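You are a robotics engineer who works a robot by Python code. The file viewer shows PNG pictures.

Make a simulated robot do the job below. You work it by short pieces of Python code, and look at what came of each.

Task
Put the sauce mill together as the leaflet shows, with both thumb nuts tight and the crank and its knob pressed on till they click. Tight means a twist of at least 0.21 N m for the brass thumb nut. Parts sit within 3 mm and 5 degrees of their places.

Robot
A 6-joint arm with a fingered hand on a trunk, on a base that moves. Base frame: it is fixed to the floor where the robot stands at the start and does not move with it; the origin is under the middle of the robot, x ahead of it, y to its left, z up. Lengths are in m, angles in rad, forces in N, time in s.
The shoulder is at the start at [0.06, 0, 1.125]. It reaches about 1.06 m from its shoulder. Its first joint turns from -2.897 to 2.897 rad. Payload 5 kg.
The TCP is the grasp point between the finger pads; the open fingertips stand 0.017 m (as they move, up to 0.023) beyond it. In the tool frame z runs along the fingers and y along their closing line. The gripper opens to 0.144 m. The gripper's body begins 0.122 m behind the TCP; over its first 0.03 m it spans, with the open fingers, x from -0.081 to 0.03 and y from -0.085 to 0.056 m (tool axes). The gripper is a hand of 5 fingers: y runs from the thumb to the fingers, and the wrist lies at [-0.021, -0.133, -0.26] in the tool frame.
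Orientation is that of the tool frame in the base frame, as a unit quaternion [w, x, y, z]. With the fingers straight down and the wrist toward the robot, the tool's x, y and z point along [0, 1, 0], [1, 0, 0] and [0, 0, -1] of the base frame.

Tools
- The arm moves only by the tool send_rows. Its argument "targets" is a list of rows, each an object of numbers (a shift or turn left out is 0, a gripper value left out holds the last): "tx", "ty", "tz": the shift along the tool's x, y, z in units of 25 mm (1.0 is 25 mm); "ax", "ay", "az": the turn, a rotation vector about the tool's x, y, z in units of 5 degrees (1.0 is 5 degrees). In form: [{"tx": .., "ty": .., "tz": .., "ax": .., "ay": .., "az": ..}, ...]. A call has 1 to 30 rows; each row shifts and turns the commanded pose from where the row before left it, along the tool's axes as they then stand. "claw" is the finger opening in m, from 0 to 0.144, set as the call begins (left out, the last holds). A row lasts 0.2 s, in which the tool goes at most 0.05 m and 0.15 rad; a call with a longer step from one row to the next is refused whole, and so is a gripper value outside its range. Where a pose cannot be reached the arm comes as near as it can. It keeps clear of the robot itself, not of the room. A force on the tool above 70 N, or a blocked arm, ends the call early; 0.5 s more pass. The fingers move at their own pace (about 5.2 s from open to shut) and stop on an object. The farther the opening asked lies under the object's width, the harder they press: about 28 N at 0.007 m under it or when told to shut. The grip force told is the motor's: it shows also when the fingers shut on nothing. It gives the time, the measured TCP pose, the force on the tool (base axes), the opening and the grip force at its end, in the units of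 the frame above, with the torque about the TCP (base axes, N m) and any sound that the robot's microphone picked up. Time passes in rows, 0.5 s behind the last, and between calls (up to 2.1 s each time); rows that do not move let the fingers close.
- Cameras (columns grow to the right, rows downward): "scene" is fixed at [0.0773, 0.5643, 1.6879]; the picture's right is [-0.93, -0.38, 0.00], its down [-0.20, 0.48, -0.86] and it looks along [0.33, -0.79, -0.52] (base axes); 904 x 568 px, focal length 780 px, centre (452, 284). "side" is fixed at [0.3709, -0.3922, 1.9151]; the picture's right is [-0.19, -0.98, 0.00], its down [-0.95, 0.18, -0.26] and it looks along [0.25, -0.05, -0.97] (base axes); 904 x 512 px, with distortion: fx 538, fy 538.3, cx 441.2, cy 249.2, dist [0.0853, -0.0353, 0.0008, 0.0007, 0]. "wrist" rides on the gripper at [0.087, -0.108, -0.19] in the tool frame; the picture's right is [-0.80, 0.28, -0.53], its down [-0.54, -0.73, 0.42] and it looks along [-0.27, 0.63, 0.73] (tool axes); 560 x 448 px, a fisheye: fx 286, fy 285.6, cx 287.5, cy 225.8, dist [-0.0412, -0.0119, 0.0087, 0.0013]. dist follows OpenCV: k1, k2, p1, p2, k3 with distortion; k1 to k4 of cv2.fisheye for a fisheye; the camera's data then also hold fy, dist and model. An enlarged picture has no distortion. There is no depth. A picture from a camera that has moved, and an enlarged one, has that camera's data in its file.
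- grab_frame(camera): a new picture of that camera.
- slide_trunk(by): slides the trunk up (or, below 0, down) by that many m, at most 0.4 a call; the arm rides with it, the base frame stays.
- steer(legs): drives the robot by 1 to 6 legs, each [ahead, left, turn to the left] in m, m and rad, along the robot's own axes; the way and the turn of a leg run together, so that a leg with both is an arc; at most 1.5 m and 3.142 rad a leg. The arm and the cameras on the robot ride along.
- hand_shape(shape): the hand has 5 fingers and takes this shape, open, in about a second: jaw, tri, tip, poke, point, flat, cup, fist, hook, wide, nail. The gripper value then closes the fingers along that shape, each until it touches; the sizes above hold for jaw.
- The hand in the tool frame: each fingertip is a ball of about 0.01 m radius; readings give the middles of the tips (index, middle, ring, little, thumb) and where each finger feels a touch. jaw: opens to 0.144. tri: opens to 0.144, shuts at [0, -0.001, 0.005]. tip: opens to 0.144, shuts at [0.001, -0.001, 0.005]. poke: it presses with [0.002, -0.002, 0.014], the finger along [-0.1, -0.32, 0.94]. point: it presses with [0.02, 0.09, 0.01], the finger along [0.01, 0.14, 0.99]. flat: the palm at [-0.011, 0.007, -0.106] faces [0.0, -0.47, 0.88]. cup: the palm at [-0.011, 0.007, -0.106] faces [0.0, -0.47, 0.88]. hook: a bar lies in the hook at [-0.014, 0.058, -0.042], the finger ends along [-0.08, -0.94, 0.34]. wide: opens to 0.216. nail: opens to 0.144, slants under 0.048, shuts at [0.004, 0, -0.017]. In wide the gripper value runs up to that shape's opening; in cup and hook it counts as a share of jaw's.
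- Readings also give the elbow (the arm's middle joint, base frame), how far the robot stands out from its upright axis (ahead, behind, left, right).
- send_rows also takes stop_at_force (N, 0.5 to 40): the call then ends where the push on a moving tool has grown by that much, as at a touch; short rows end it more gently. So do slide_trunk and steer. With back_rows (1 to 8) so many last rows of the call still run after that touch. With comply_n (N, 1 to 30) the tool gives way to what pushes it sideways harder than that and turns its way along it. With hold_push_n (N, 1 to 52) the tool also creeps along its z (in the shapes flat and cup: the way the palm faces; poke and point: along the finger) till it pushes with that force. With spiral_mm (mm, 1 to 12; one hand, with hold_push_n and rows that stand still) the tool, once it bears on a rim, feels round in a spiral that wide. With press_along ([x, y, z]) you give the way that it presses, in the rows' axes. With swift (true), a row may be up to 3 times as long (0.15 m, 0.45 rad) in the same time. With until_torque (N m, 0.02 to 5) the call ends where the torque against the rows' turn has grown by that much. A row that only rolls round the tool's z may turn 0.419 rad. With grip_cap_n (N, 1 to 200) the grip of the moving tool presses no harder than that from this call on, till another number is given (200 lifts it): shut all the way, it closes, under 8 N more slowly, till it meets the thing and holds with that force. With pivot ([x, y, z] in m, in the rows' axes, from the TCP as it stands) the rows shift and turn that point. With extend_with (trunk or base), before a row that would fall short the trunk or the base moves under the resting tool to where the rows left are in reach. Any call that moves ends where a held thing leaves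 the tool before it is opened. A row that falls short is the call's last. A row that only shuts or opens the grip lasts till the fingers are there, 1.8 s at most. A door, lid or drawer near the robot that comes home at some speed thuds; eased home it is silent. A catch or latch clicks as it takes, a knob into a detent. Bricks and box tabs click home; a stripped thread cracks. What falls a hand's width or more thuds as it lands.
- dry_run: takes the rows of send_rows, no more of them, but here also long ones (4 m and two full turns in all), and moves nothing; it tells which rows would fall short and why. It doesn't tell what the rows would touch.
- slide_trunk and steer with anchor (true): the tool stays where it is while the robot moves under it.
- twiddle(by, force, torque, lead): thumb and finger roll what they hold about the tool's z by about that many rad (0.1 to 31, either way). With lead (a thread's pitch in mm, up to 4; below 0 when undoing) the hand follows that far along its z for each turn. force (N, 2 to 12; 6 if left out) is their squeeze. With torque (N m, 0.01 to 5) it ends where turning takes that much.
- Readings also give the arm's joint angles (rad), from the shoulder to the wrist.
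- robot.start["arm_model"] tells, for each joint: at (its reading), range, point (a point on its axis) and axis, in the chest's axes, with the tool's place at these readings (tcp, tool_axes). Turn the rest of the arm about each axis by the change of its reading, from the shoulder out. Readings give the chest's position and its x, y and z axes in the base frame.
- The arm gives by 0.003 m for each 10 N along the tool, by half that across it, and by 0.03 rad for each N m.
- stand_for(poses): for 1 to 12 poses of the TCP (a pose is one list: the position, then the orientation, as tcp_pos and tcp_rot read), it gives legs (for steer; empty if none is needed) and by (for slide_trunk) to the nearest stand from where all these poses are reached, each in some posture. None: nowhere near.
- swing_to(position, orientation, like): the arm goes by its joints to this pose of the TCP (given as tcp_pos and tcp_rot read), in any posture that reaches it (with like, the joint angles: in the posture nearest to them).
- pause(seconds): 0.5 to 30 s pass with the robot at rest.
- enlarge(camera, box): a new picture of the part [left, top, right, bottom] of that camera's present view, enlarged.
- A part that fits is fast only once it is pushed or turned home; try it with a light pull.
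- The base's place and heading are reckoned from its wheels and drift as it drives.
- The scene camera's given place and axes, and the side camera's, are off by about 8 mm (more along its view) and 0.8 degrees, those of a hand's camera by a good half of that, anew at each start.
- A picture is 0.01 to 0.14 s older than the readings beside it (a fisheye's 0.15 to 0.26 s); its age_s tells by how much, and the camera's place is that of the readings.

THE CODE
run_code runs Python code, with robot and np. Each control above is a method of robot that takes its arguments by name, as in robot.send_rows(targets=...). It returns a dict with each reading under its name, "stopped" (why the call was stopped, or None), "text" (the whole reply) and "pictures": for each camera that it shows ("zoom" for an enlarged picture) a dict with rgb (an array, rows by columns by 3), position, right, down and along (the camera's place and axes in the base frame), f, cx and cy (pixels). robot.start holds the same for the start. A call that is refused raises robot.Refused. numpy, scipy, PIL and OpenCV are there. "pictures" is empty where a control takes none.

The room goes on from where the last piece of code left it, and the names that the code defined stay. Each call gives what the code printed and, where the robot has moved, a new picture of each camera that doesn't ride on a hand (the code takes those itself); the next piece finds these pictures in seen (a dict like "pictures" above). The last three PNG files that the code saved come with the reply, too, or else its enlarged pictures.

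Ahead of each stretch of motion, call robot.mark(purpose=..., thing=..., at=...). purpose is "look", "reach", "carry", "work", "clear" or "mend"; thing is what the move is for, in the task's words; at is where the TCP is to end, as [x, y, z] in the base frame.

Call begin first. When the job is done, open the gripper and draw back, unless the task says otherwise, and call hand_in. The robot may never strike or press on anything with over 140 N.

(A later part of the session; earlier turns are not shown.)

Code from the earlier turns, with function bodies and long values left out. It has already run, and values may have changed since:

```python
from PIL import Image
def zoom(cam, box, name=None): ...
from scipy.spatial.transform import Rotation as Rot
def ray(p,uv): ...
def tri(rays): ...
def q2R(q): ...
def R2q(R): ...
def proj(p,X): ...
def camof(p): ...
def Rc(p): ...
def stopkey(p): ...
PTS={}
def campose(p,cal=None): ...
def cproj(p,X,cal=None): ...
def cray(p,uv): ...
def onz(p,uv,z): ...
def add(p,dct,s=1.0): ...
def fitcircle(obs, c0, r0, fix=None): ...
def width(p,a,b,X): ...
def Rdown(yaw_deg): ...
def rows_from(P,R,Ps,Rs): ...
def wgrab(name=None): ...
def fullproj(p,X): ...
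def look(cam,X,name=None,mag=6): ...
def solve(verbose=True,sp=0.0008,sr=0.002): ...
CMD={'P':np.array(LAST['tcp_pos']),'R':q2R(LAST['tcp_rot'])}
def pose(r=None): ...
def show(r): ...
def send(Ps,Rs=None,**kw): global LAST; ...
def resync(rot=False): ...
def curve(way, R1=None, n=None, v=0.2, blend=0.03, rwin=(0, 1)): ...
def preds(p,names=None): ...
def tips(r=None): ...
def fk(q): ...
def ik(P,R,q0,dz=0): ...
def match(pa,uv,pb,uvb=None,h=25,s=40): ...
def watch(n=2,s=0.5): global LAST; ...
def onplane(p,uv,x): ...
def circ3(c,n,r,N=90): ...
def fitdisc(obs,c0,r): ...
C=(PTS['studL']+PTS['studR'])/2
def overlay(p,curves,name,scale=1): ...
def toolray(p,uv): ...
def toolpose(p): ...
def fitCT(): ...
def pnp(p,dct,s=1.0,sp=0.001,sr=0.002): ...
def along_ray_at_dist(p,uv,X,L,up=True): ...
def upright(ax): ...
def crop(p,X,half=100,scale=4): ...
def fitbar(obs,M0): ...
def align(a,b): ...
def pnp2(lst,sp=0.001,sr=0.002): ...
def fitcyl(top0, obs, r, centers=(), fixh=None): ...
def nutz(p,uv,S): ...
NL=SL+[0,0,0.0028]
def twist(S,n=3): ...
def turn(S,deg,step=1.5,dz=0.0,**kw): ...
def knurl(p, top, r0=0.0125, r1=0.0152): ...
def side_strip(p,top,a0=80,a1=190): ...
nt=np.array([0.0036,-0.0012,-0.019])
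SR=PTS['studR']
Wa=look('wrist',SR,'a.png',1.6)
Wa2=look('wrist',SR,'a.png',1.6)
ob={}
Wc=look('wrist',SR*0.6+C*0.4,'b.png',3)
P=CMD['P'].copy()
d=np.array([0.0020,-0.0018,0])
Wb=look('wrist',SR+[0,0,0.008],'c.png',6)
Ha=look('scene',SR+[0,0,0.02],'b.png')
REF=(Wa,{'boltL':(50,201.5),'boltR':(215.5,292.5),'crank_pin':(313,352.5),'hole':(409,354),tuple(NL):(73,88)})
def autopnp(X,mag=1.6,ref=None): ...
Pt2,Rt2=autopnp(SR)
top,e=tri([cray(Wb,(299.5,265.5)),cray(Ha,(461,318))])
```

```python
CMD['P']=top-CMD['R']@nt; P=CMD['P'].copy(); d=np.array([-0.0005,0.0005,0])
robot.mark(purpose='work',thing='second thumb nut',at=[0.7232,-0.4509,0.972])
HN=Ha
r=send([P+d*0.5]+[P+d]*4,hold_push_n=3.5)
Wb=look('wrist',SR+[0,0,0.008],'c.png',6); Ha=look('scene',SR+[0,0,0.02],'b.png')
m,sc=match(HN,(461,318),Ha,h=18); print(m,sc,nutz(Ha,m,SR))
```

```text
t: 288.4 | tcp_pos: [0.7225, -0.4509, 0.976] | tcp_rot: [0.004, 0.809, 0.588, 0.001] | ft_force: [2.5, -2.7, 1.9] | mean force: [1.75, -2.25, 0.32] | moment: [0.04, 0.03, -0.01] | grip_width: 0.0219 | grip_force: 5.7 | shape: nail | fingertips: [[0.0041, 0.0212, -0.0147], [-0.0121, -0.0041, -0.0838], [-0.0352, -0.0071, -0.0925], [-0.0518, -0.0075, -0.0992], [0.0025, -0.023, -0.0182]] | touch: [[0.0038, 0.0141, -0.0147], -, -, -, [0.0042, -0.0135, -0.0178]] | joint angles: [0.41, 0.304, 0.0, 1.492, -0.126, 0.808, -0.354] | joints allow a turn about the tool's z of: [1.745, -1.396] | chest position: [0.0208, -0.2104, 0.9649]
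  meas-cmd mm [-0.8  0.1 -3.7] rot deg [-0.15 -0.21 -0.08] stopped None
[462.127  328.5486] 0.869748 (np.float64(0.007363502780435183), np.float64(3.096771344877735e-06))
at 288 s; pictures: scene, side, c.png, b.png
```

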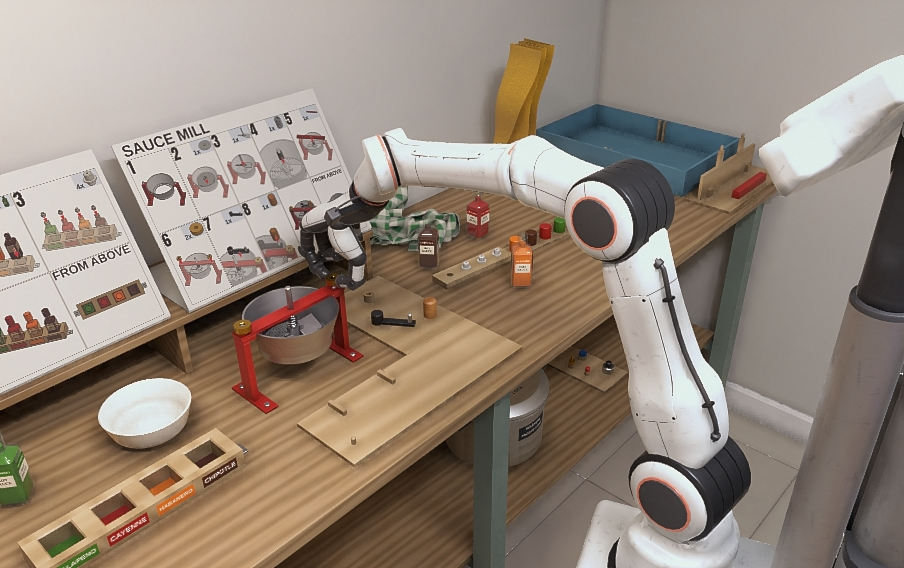

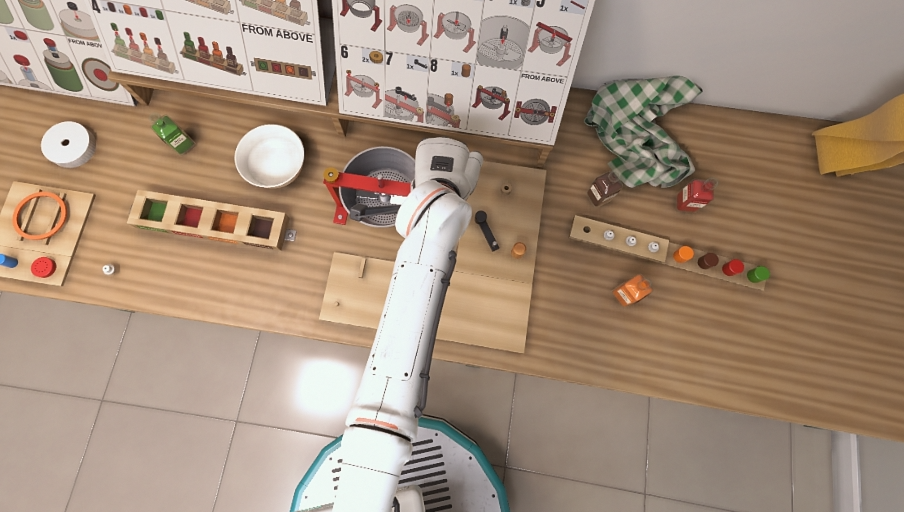

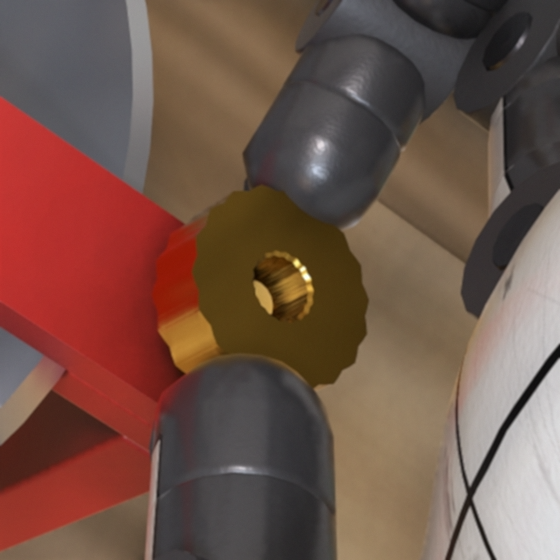

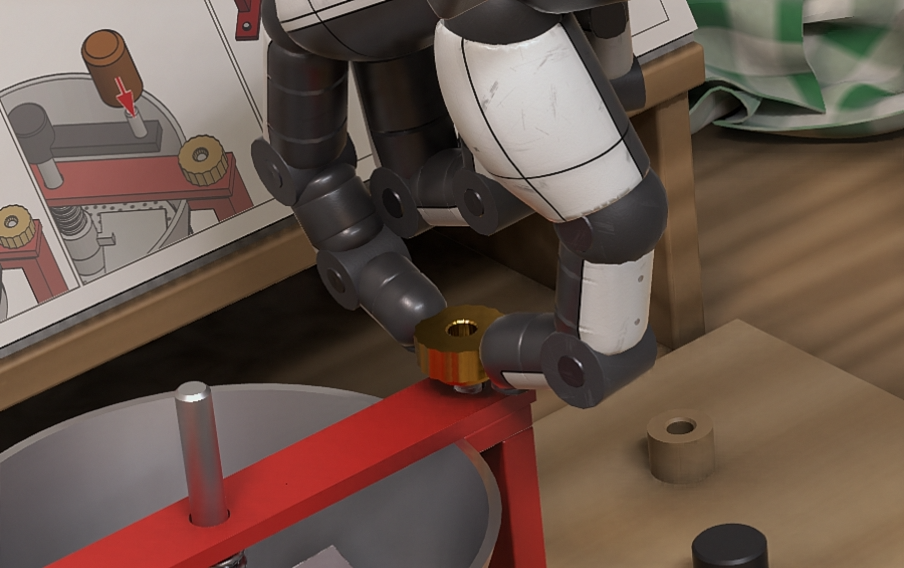

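```python
HN=Ha; UN=m
r=robot.twiddle(by=16.0,force=6,lead=1.25); LAST=r; show(r)
Wb=look('wrist',SR+[0,0,0.004],'c.png',5); Ha=look('scene',SR+[0,0,0.02],'b.png')
m,sc=match(HN,UN,Ha,h=18); print(m,sc,nutz(Ha,m,SR))
```

```text
t: 338.0 | tcp_pos: [0.7238, -0.4492, 0.9724] | tcp_rot: [0.003, 0.808, 0.589, 0.0] | ft_force: [0.3, -0.3, 0.8] | moment: [-0.05, -0.01, 0.03] | grip_width: 0.0278 | grip_force: 0.0 | shape: nail | fingertips: [[0.0096, 0.0252, -0.0154], [-0.0117, -0.0049, -0.0719], [-0.0345, -0.0095, -0.0834], [-0.0511, -0.0093, -0.0918], [-0.003, -0.0255, -0.0183]] | joint angles: [0.41, 0.305, 0.0, 1.501, -0.122, 0.798, -0.351] | chest position: [0.0207, -0.2102, 0.9648] | fingers rolled: 15.97 | strokes: 25
  meas-cmd mm [ 0.5  1.8 -7.3] rot deg [-0.13 -0.05  0.08] stopped None
[463.0998 342.6341] 0.91027606 (np.float64(0.0026234082271326953), np.float64(0.0001348846789821719))
at 338 s; pictures: scene, side, c.png, b.png
```

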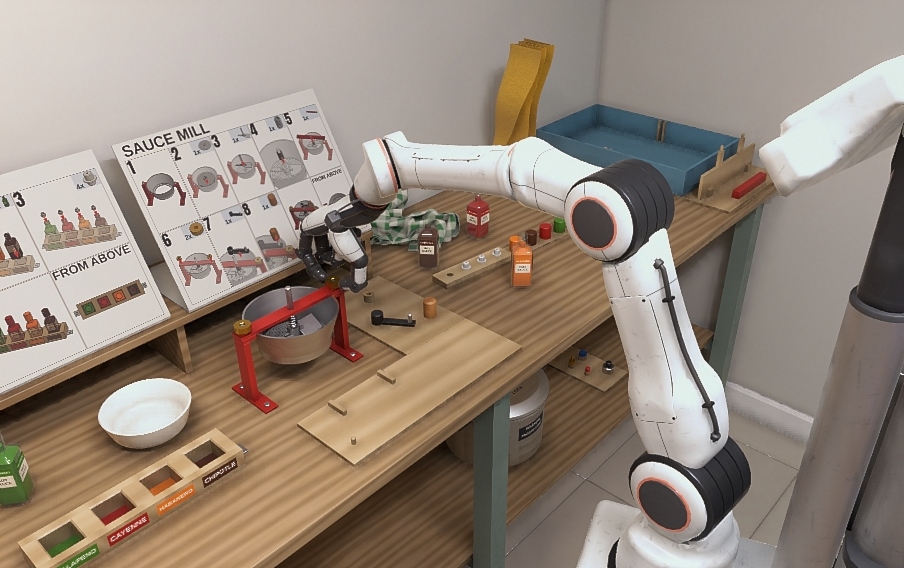

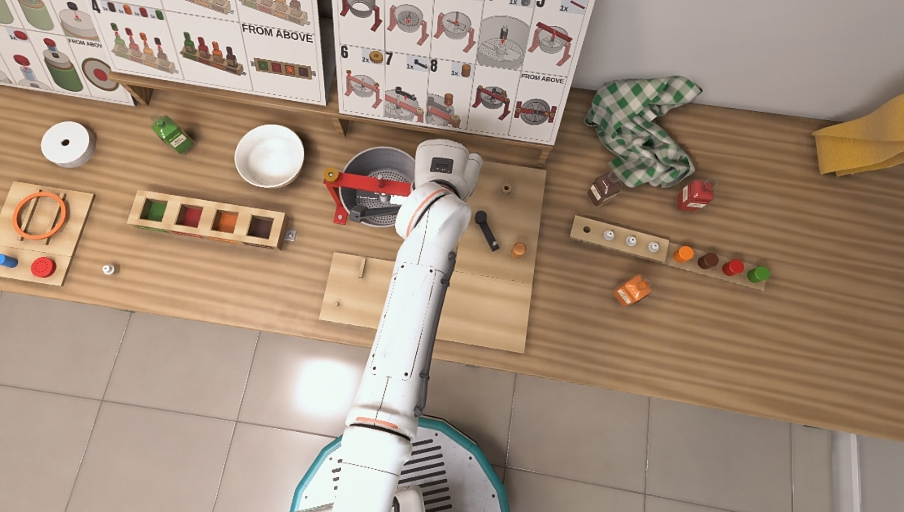

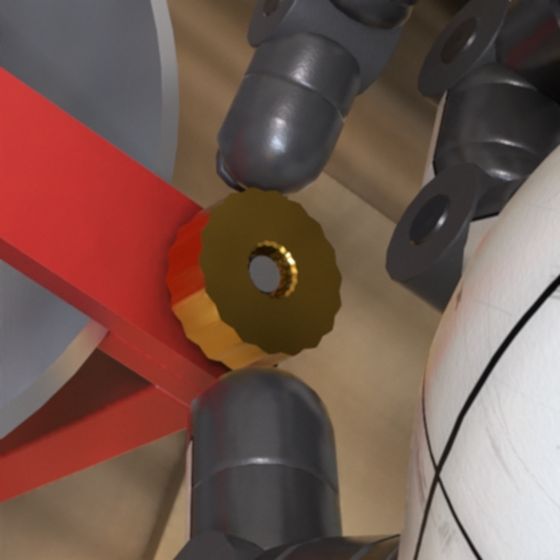

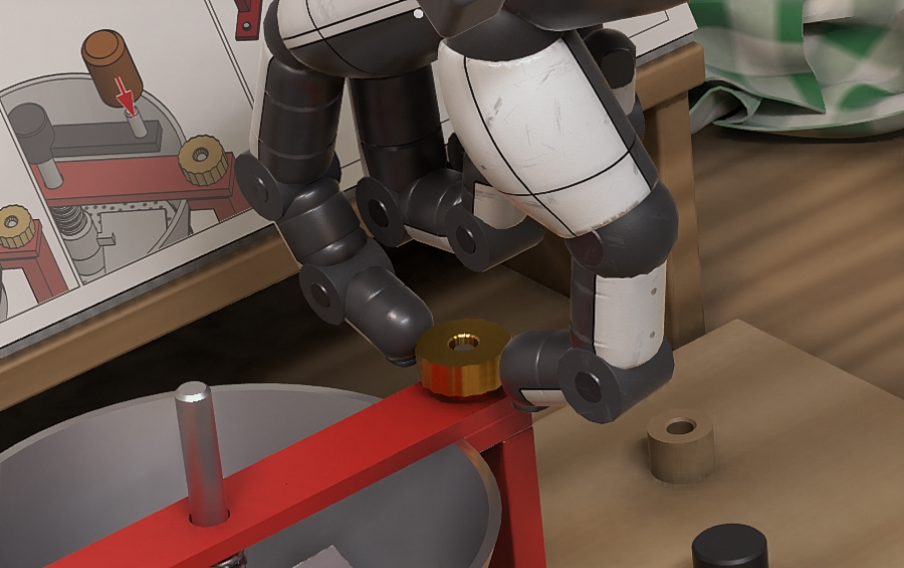

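```python
NR=SR+[0,0,0.0026]
Pt,Rt=pnp2([(Wb,{tuple(NR):(273,269.5)})]); b=Rt.T@(NR-Pt); print(Pt,b)
o,d=toolray(Wb,(273,269.5)); bb=o+d*(-0.0186-o[2])/d[2]; print(bb)
CMD['P']=NR-CMD['R']@bb; print(CMD['P'])
tgt=NR-CMD['R']@np.array([0.0036,-0.0014,-0.0195])
STR=[side_strip(Ha,NR)]
r=send([tgt]*5,claw=0.0,grip_cap_n=18)
twist(SR,1)
Wb=look('wrist',SR+[0,0,0.004],'c.png',5); Ha=look('scene',SR+[0,0,0.02],'b.png'); STR.append(side_strip(Ha,NR)); Image.fromarray(np.vstack(STR)).save('a.png')
```

```text
pnp [-0.0001  0.0002 -0.0002  0.0002  0.0001  0.    ] err [-0.  0.]
[ 0.7221 -0.4499  0.973 ] [ 0.0029  0.0003 -0.0177]
[ 0.0033 -0.0003 -0.0186]
[ 0.7225 -0.4504  0.9722]
t: 339.5 | tcp_pos: [0.7237, -0.4518, 0.97] | tcp_rot: [0.003, 0.808, 0.589, 0.0] | ft_force: [0.6, -0.6, -0.1] | mean force: [0.16, -0.26, 0.37] | moment: [0.04, 0.01, -0.03] | grip_width: 0.022 | grip_force: 18.2 | shape: nail | fingertips: [[0.0039, 0.0193, -0.0172], [-0.0124, -0.005, -0.0796], [-0.0346, -0.0075, -0.0895], [-0.0522, -0.0098, -0.0988], [0.0033, -0.0223, -0.0183]] | touch: [[0.0035, 0.0131, -0.0171], -, -, -, [0.0037, -0.0137, -0.0175]] | joint angles: [0.41, 0.307, 0.0, 1.501, -0.12, 0.796, -0.353] | joints allow a turn about the tool's z of: [1.745, -1.396] | chest position: [0.0208, -0.2102, 0.9648]
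  meas-cmd mm [ 0.2 -0.8 -1.3] rot deg [-0.13 -0.05  0.08] stopped None
340.0 [0.7237, -0.4518, 0.9699] w 0.022 gf 18.0 [0.0039, 0.0193, -0.0172] [0.0033, -0.0223, -0.0183] mid [-0.0118, -0.0035, -0.0825] touch [[0.0044, 0.0135, -0.0168], None, None, None, [0.0025, -0.0144, -0.018]] F [0.04, 0.02, 0.07] [0.02, -0.02, -0.01] 
twist about the stud [-0.01] -0.01
at 340 s; pictures: scene, side, c.png, b.png, a.png
```

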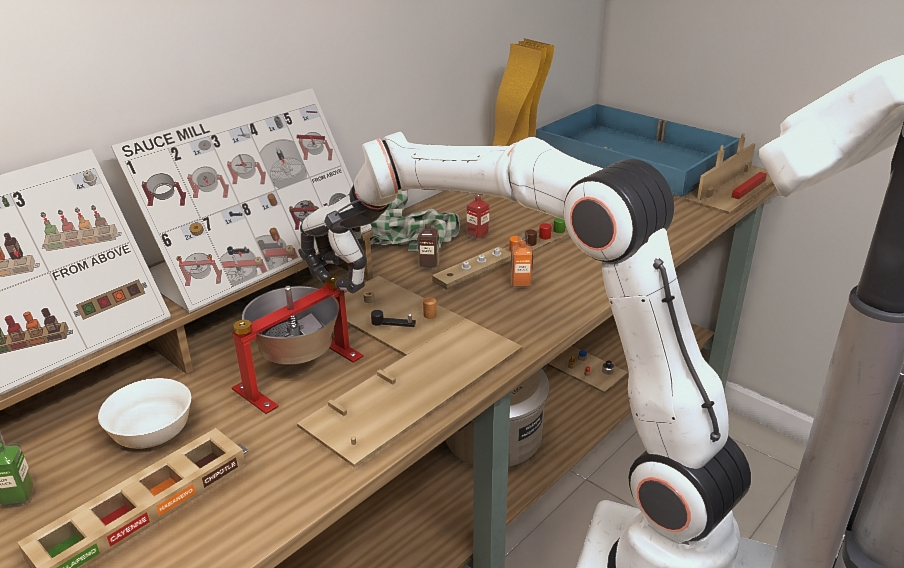

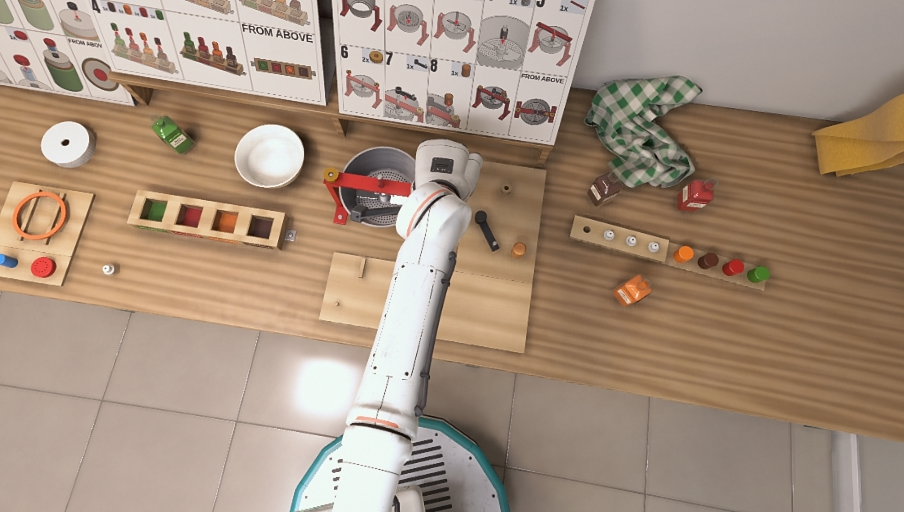

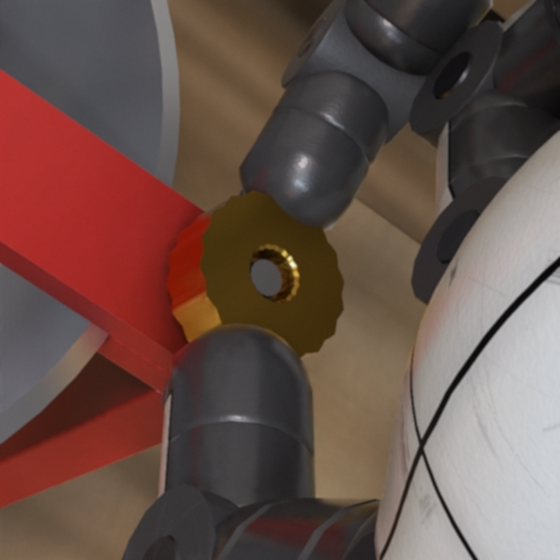

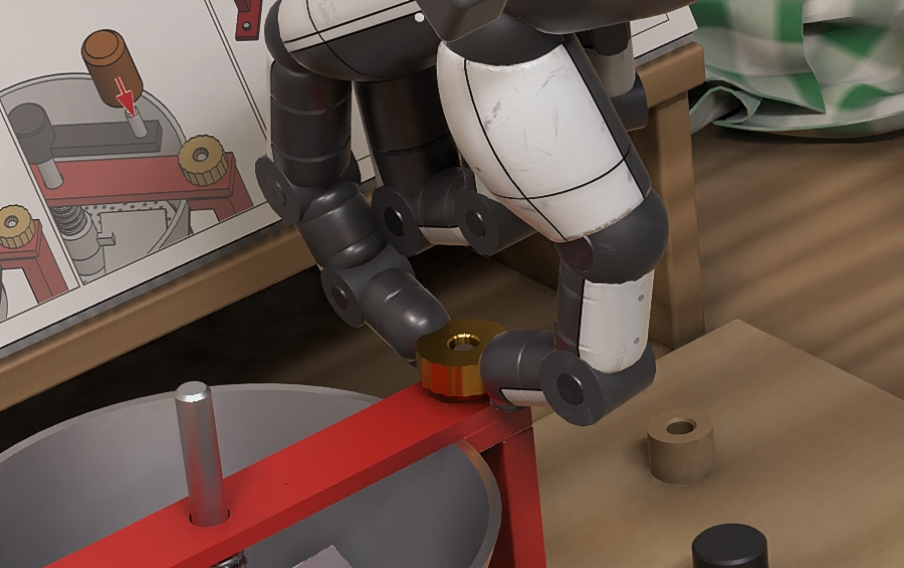

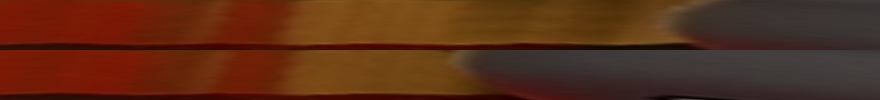

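```python
Rpre=CMD['R'].copy()
r=turn(SR,40,step=1.6,until_torque=0.27)
twist(SR,2)
Wb=look('wrist',SR+[0,0,0.004],'c.png',5); Ha=look('scene',SR+[0,0,0.02],'b.png'); STR.append(side_strip(Ha,NR)); Image.fromarray(np.vstack(STR)).save('a.png')
```

```text
t: 345.2 | tcp_pos: [0.7219, -0.4496, 0.9723] | tcp_rot: [0.004, 0.96, 0.279, 0.003] | ft_force: [-1.6, 0.0, -0.1] | moment: [-0.02, -0.09, 0.04] | grip_width: 0.0209 | grip_force: 18.1 | shape: nail | fingertips: [[0.0043, 0.0205, -0.0159], [-0.0118, -0.0035, -0.0825], [-0.0359, -0.0056, -0.0929], [-0.053, -0.0067, -0.1], [0.0033, -0.0223, -0.0183]] | touch: [[0.0035, 0.0135, -0.0164], -, -, -, [0.0032, -0.0137, -0.018]] | joint angles: [0.248, 0.347, 0.0, 1.447, -0.845, 1.075, 0.721] | joints allow a turn about the tool's z of: [1.222, -2.094] | chest position: [0.0206, -0.2099, 0.9648]
  meas-cmd mm [1.  0.7 1. ] rot deg [-0.13 -0.44  0.31] stopped None
345.7 [0.7219, -0.4497, 0.9724] w 0.0209 gf 17.6 [0.0043, 0.0205, -0.0159] [0.0033, -0.0223, -0.0183] mid [-0.0118, -0.0035, -0.0825] touch [[0.0042, 0.0132, -0.0159], None, None, None, [0.0025, -0.0137, -0.0176]] F [-1.87, 1.32, -0.3] [-0.05, -0.03, 0.01] 
346.2 [0.7219, -0.4497, 0.9724] w 0.0209 gf 17.4 [0.0043, 0.0205, -0.0159] [0.0033, -0.0223, -0.0183] mid [-0.0118, -0.0035, -0.0825] touch [[0.0045, 0.013, -0.0164], None, None, None, [0.0023, -0.0139, -0.0176]] F [-2.41, 1.21, 0.17] [-0.05, -0.09, 0.02] 
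twist about the stud [0.003 0.012] 0.008
at 346 s; pictures: scene, side, c.png, b.png, a.png
```

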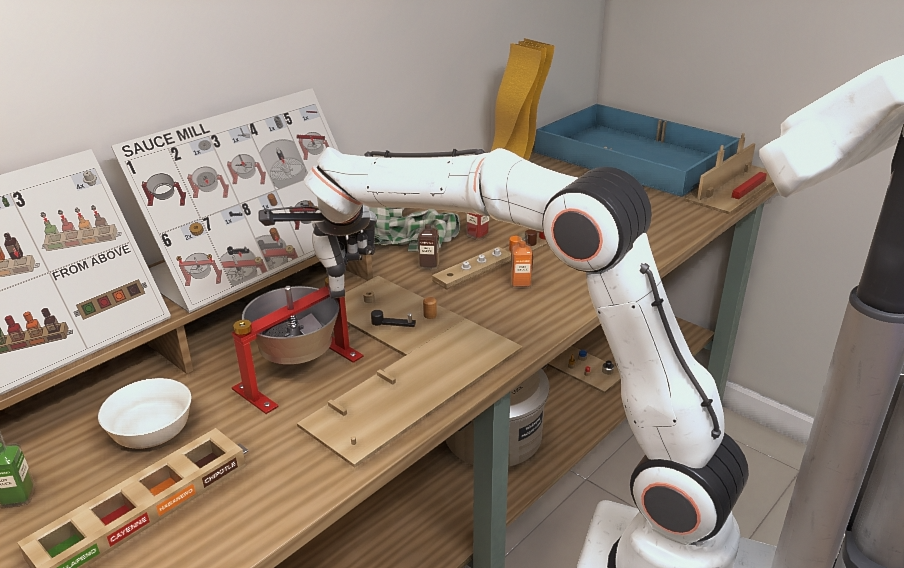

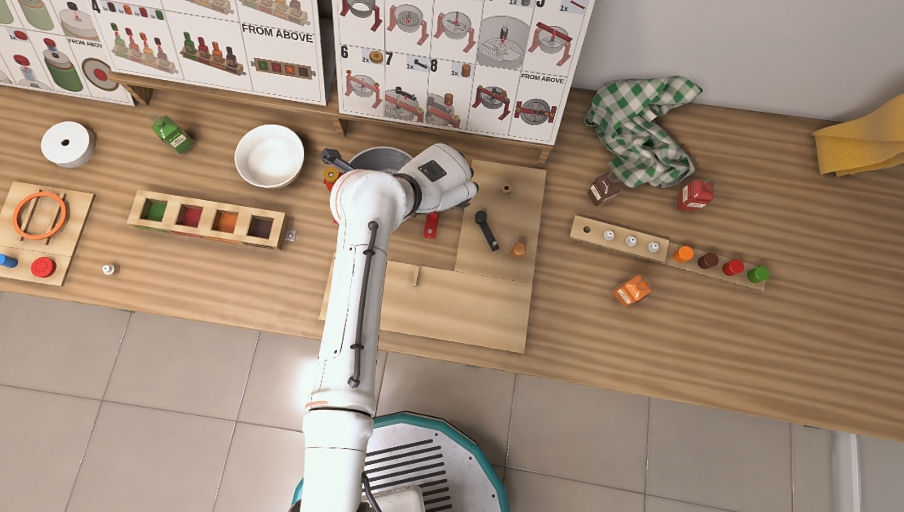

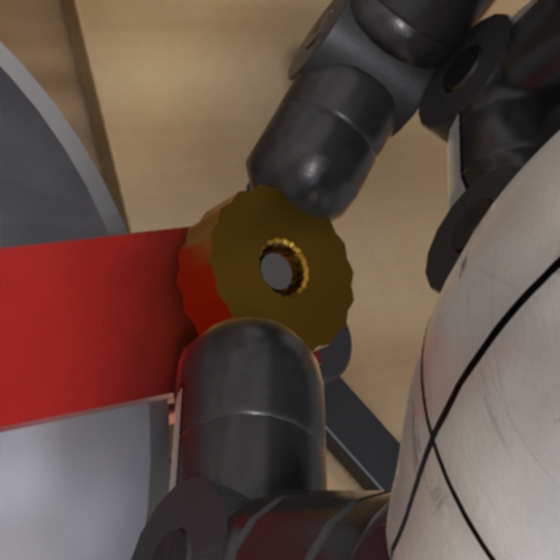

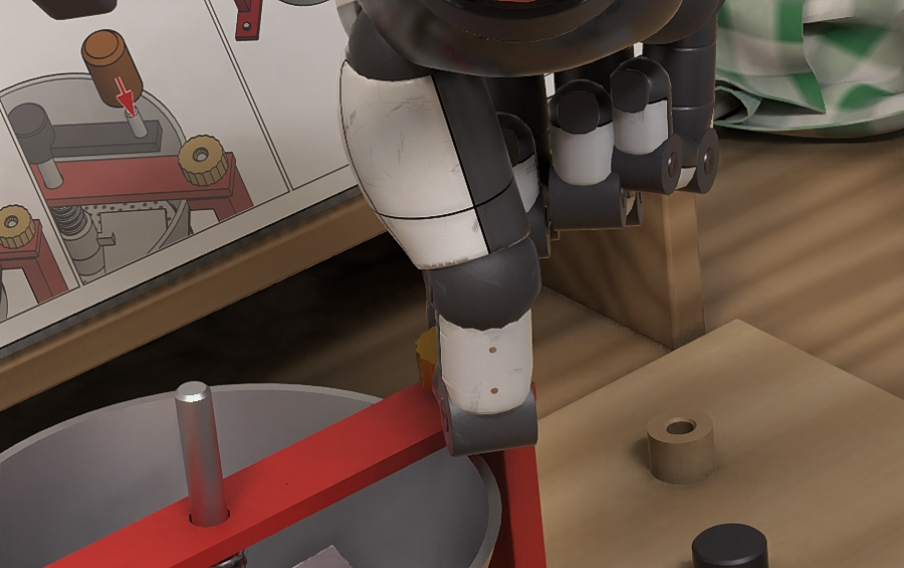

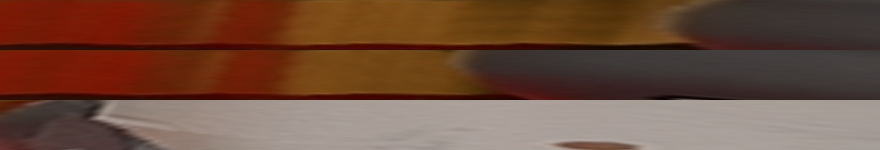

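```python
r=turn(SR,26,step=2,until_torque=0.26)
twist(SR,2)
Wb=look('wrist',SR+[0,0,0.004],'c.png',5)
```

```text
t: 349.0 | tcp_pos: [0.7207, -0.4488, 0.9709] | tcp_rot: [0.003, 0.999, 0.054, 0.002] | ft_force: [-2.6, -1.9, -0.4] | moment: [-0.01, -0.07, 0.02] | grip_width: 0.0207 | grip_force: 18.2 | shape: nail | fingertips: [[0.0043, 0.0205, -0.0159], [-0.0118, -0.0035, -0.0825], [-0.0359, -0.0056, -0.0929], [-0.053, -0.0067, -0.1], [0.0033, -0.0223, -0.0183]] | touch: [[0.0044, 0.0132, -0.0153], -, -, -, [0.0022, -0.0136, -0.0185]] | joint angles: [0.178, 0.489, 0.0, 1.244, -1.094, 1.504, 1.007] | joints allow a turn about the tool's z of: [0.698, -2.618] | chest position: [0.0208, -0.2101, 0.9648]
  meas-cmd mm [ 1.   0.2 -0.4] rot deg [-0.13 -0.32  0.09] stopped None
349.5 [0.7204, -0.4489, 0.9708] w 0.021 gf 17.8 [0.0043, 0.0205, -0.0159] [0.0044, -0.0215, -0.0176] mid [-0.0118, -0.0035, -0.0825] touch [[0.0044, 0.013, -0.016], None, None, None, [0.0041, -0.0147, -0.0187]] F [-2.95, -1.33, -0.2] [-0.02, -0.06, 0.07] 
350.0 [0.7204, -0.4489, 0.9708] w 0.021 gf 18.3 [0.0043, 0.0205, -0.0159] [0.0044, -0.0215, -0.0176] mid [-0.0118, -0.0035, -0.0825] touch [[0.0047, 0.0127, -0.0164], None, None, None, [0.0041, -0.0135, -0.0179]] F [-3.18, -1.54, 0.06] [-0.03, -0.04, 0.02] 
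twist about the stud [0.068 0.019] 0.044
at 350 s; pictures: scene, side, c.png
```

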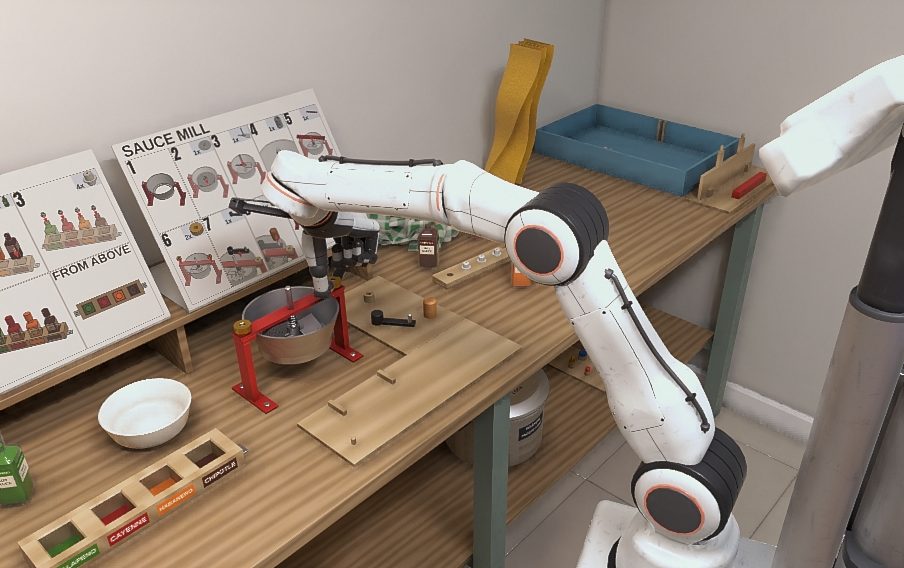

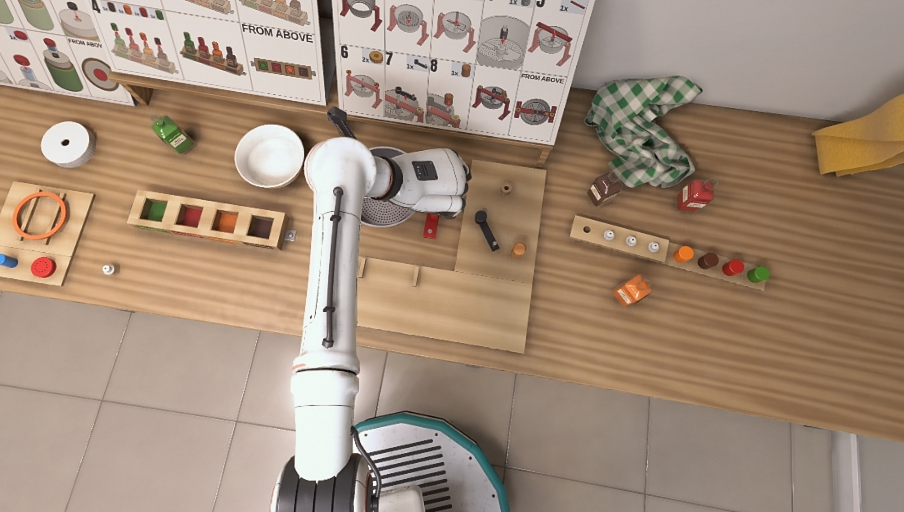

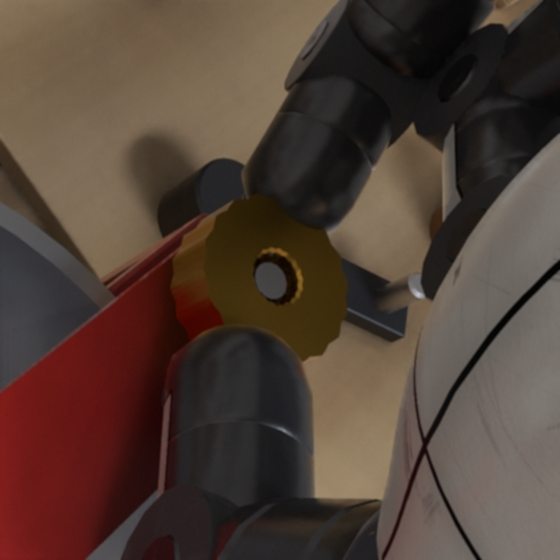

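```python
def swingback(S,deg,n=15,claw=0.033):
    P,R=CMD['P'].copy(),CMD['R']; c=np.r_[S[:2],P[2]]; Ps=[P]*3;Rs=[R]*3
    for i in range(1,n+1):
        t=i/n; e=0.5*t+0.5*t*t*(3-2*t); Q=Rot.from_euler('z',deg*e,degrees=True).as_matrix()
        Ps.append(c+Q@(P-c)+[0,0,0.002*min(1,4*t,4*(1-t))]); Rs.append(Q@R)
    return send(Ps,Rs,claw=claw)
r=swingback(SR,84)
Wb=look('wrist',SR+[0,0,0.004],'c.png',5); Ha=look('scene',SR+[0,0,0.02],'b.png')
m,sc=match(HN,UN,Ha,h=18); print(m,sc,nutz(Ha,m,SR))
```

```text
t: 355.5 | tcp_pos: [0.7266, -0.4507, 0.9704] | tcp_rot: [0.004, 0.708, 0.706, 0.0] | ft_force: [0.7, 0.2, -0.1] | moment: [0.02, 0.02, 0.03] | grip_width: 0.0342 | grip_force: 0.1 | shape: nail | fingertips: [[0.0025, 0.0268, -0.0156], [-0.012, -0.0047, -0.067], [-0.0351, -0.0102, -0.0777], [-0.052, -0.0119, -0.0873], [0.0037, -0.0287, -0.018]] | joint angles: [0.475, 0.367, 0.0, 1.422, 0.15, 0.92, -0.913] | joints allow a turn about the tool's z of: [2.094, -1.047] | chest position: [0.0208, -0.2103, 0.9648]
  meas-cmd mm [ 2.   0.  -0.9] rot deg [-0.23 -0.14 -0.26] stopped None
[463.9579 343.2254] 0.81068856 (np.float64(0.002396657626893006), np.float64(9.350998829172613e-05))
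at 356 s; pictures: scene, side, c.png, b.png
```

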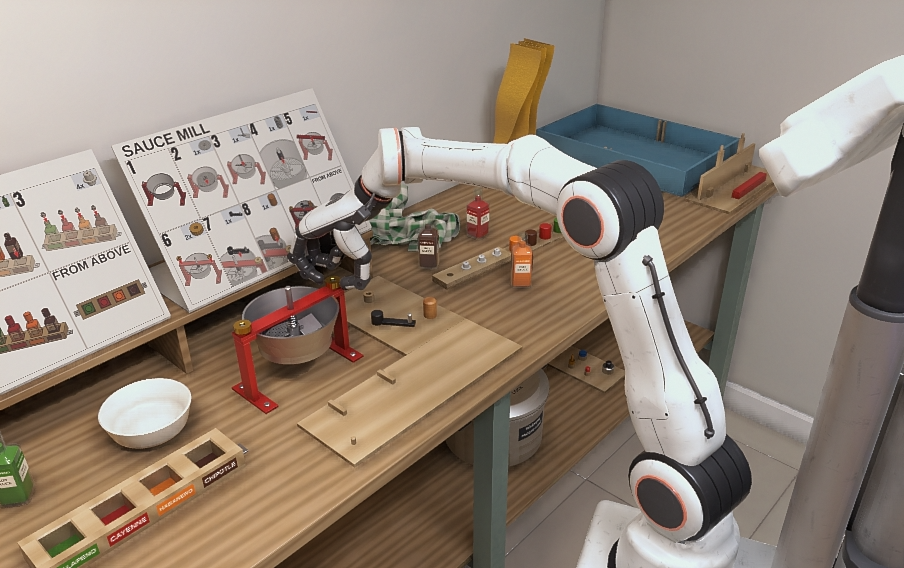

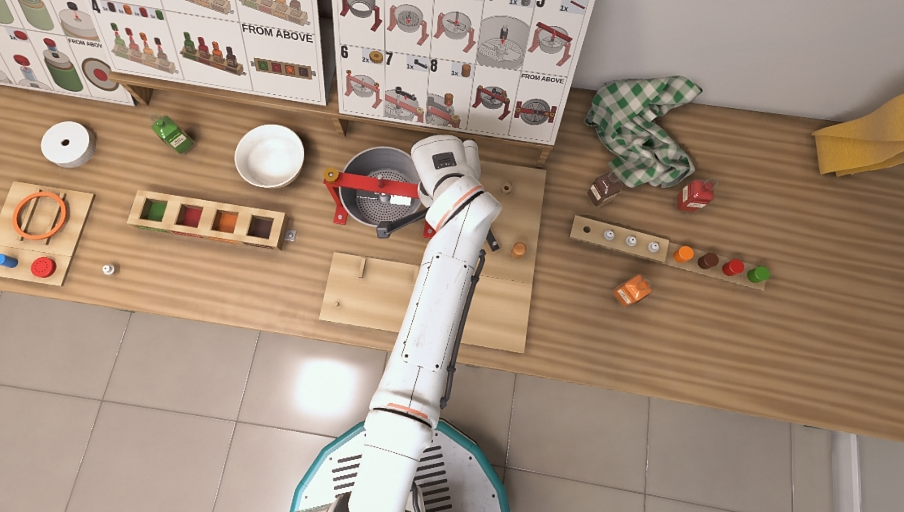

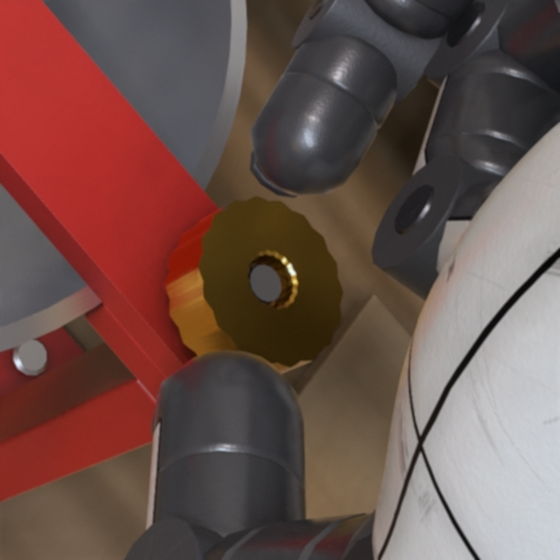

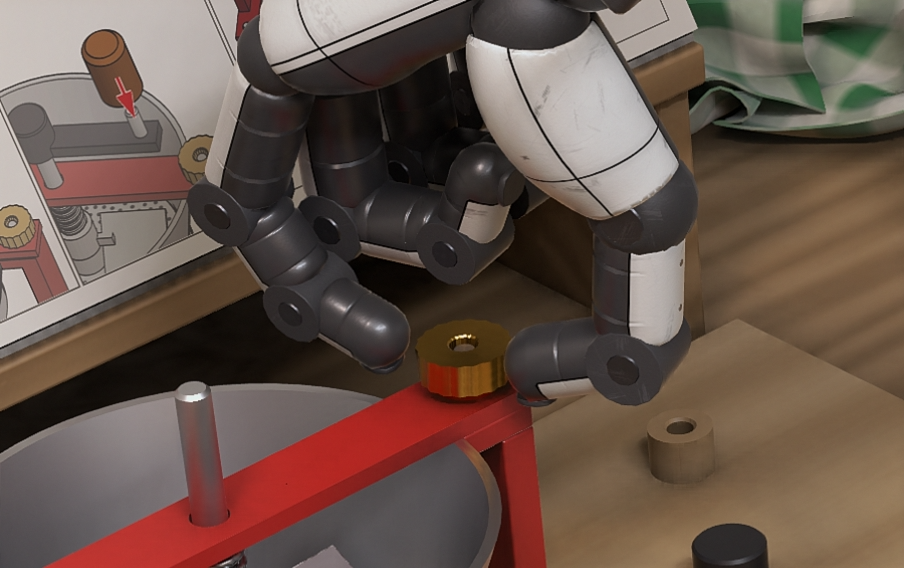

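```python
NR=SR+[0,0,0.0024]
o,d=toolray(Wb,(273.5,279)); bb=o+d*(-0.0192-o[2])/d[2]; print(bb)
CMD['P']=NR-CMD['R']@bb; tgt=NR-CMD['R']@np.array([0.0036,-0.0012,-0.0194])
r=send([tgt]*4,claw=0.0,grip_cap_n=18)
twist(SR,1)
r=turn(SR,54,step=1.8,until_torque=0.27)
twist(SR,3)
Wb=look('wrist',SR+[0,0,0.004],'c.png',5); Ha=look('scene',SR+[0,0,0.02],'b.png')
```

```text
[ 0.0027 -0.003  -0.0192]
t: 356.8 | tcp_pos: [0.724, -0.4507, 0.97] | tcp_rot: [0.005, 0.708, 0.706, 0.0] | ft_force: [2.9, 0.1, 0.3] | mean force: [1.62, -0.38, -0.14] | moment: [0.03, 0.03, 0.01] | grip_width: 0.0231 | grip_force: 18.5 | shape: nail | fingertips: [[0.0031, 0.0217, -0.017], [-0.0128, -0.0064, -0.0762], [-0.0344, -0.0106, -0.0848], [-0.0509, -0.0098, -0.0943], [0.0029, -0.022, -0.0194]] | touch: [[0.0024, 0.014, -0.016], -, -, -, [0.004, -0.0129, -0.0187]] | joint angles: [0.478, 0.36, 0.0, 1.435, 0.154, 0.916, -0.918] | joints allow a turn about the tool's z of: [2.094, -1.222] | chest position: [0.0211, -0.2103, 0.9648]
  meas-cmd mm [-0.4  0.  -1.2] rot deg [-0.31 -0.22 -0.26] stopped None
357.3 [0.724, -0.4506, 0.9704] w 0.0219 gf 18.3 [0.0044, 0.0212, -0.0157] [0.0029, -0.022, -0.0194] mid [-0.0126, -0.0044, -0.0823] touch [[0.0036, 0.0138, -0.0156], None, None, None, [0.0038, -0.0133, -0.0193]] F [2.65, 0.01, -0.02] [0.0, 0.04, -0.01] 
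twist about the stud [-0.001] -0.001
t: 363.7 | tcp_pos: [0.7216, -0.4491, 0.9699] | tcp_rot: [0.003, 0.951, 0.31, 0.001] | ft_force: [1.2, 0.0, -0.2] | moment: [-0.01, 0.02, 0.12] | grip_width: 0.0213 | grip_force: 17.6 | shape: nail | fingertips: [[0.0035, 0.0198, -0.0166], [-0.0128, -0.0046, -0.0824], [-0.0359, -0.0059, -0.0929], [-0.053, -0.0067, -0.1004], [0.0033, -0.0219, -0.0179]] | touch: [[0.0023, 0.013, -0.0162], -, -, -, [0.0044, -0.0142, -0.0177]] | joint angles: [0.262, 0.335, 0.0, 1.468, -0.794, 1.021, 0.654] | joints allow a turn about the tool's z of: [1.222, -2.094] | chest position: [0.0209, -0.2101, 0.9648]
  meas-cmd mm [ 0.6  1.2 -1.3] rot deg [-0.08 -0.18  0.01] stopped None
364.2 [0.7216, -0.4491, 0.9699] w 0.0213 gf 18.4 [0.0035, 0.0198, -0.0166] [0.0033, -0.0219, -0.0179] mid [-0.0128, -0.0046, -0.0824] touch [[0.003, 0.0129, -0.0159], None, None, None, [0.0047, -0.0139, -0.0183]] F [0.65, -0.68, 0.28] [-0.03, -0.02, 0.08] 
364.7 [0.7216, -0.449, 0.9699] w 0.0213 gf 18.1 [0.0035, 0.0198, -0.0166] [0.0033, -0.0219, -0.0179] mid [-0.0128, -0.0046, -0.0824] touch [[0.0031, 0.0135, -0.0162], None, None, None, [0.0037, -0.0138, -0.0187]] F [0.15, -0.82, -0.38] [0.02, 0.04, 0.12] 
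365.2 [0.7216, -0.449, 0.9699] w 0.0213 gf 17.9 [0.0035, 0.0198, -0.0166] [0.0033, -0.0219, -0.0179] mid [-0.0128, -0.0046, -0.0824] touch [[0.0029, 0.0134, -0.0162], None, None, None, [0.0046, -0.0139, -0.0176]] F [0.19, -0.97, -0.09] [0.0, 0.0, 0.09] 
twist about the stud [0.082 0.122 0.092] 0.099
at 365 s; pictures: scene, side, c.png, b.png
```

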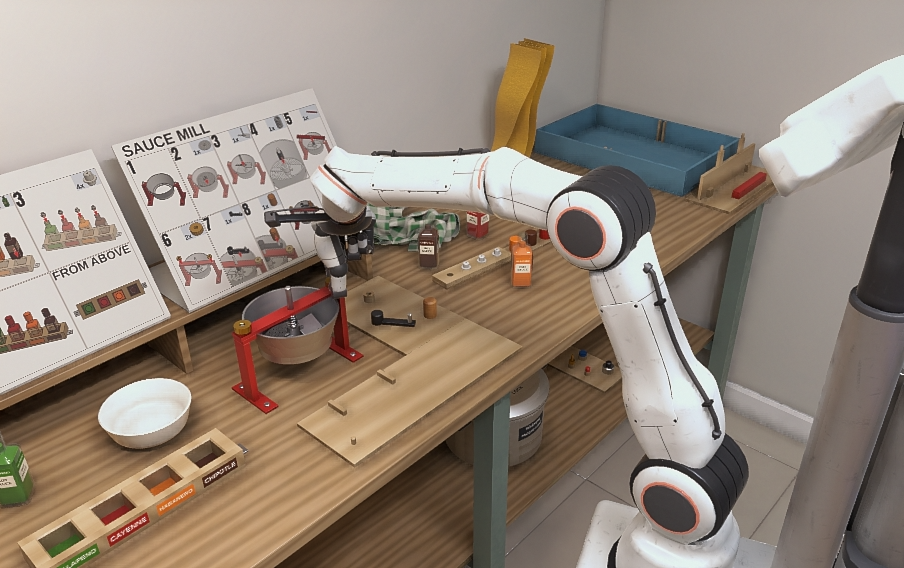

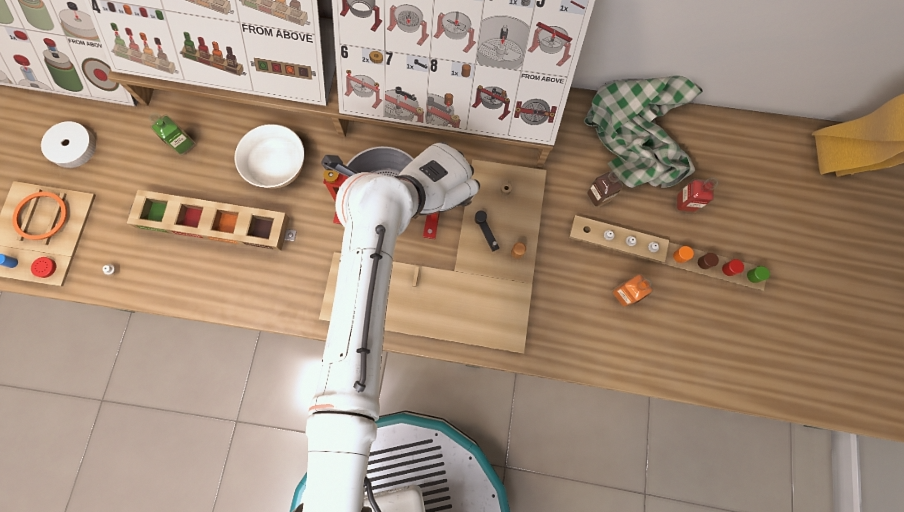

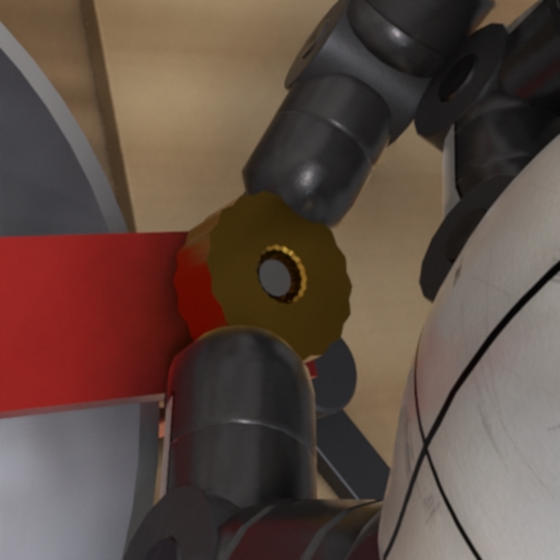

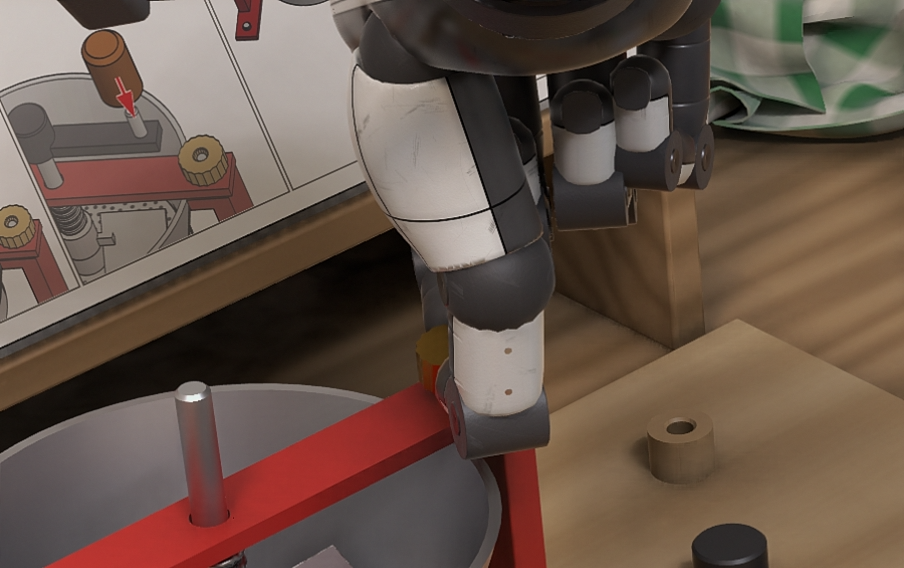

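```python
r=turn(SR,30,step=1.5,until_torque=0.17)
twist(SR,3)
Wb=look('wrist',SR+[0,0,0.004],'c.png',5)
```

```text
t: 369.5 | tcp_pos: [0.7216, -0.4491, 0.9695] | tcp_rot: [0.003, 0.998, 0.055, 0.004] | ft_force: [-2.4, 1.0, 0.5] | moment: [-0.04, -0.06, 0.05] | grip_width: 0.0218 | grip_force: 17.6 | shape: nail | fingertips: [[0.0035, 0.0198, -0.0166], [-0.0128, -0.0046, -0.0824], [-0.0359, -0.0059, -0.0929], [-0.053, -0.0067, -0.1004], [0.0041, -0.0217, -0.0177]] | touch: [[0.0045, 0.0128, -0.0151], -, -, -, [0.0027, -0.0144, -0.0178]] | joint angles: [0.178, 0.485, 0.0, 1.251, -1.091, 1.496, 1.014] | joints allow a turn about the tool's z of: [0.698, -2.618] | chest position: [0.0209, -0.2099, 0.9648]
  meas-cmd mm [ 1.9 -0.3 -1.7] rot deg [-0.12 -0.55  0.21] stopped None
370.0 [0.7217, -0.4491, 0.9695] w 0.0218 gf 17.8 [0.0035, 0.0198, -0.0166] [0.0041, -0.0217, -0.0177] mid [-0.0128, -0.0046, -0.0824] touch [[0.0042, 0.0135, -0.0158], None, None, None, [0.0033, -0.0141, -0.0184]] F [-1.51, 0.49, -0.26] [-0.04, -0.03, 0.09] 
370.5 [0.7216, -0.4492, 0.9695] w 0.0218 gf 17.9 [0.0035, 0.0198, -0.0166] [0.0041, -0.0217, -0.0177] mid [-0.0128, -0.0046, -0.0824] touch [[0.0045, 0.0132, -0.0155], None, None, None, [0.0039, -0.0146, -0.0179]] F [-1.06, 0.92, -0.4] [-0.06, 0.0, 0.07] 
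371.0 [0.7216, -0.4492, 0.9695] w 0.0218 gf 18.1 [0.0035, 0.0198, -0.0166] [0.0041, -0.0217, -0.0177] mid [-0.0128, -0.0046, -0.0824] touch [[0.0033, 0.0131, -0.0157], None, None, None, [0.0036, -0.0147, -0.018]] F [-0.95, 1.2, -0.1] [-0.05, 0.0, 0.07] 
twist about the stud [0.086 0.066 0.066] 0.073
at 371 s; pictures: scene, side, c.png
```

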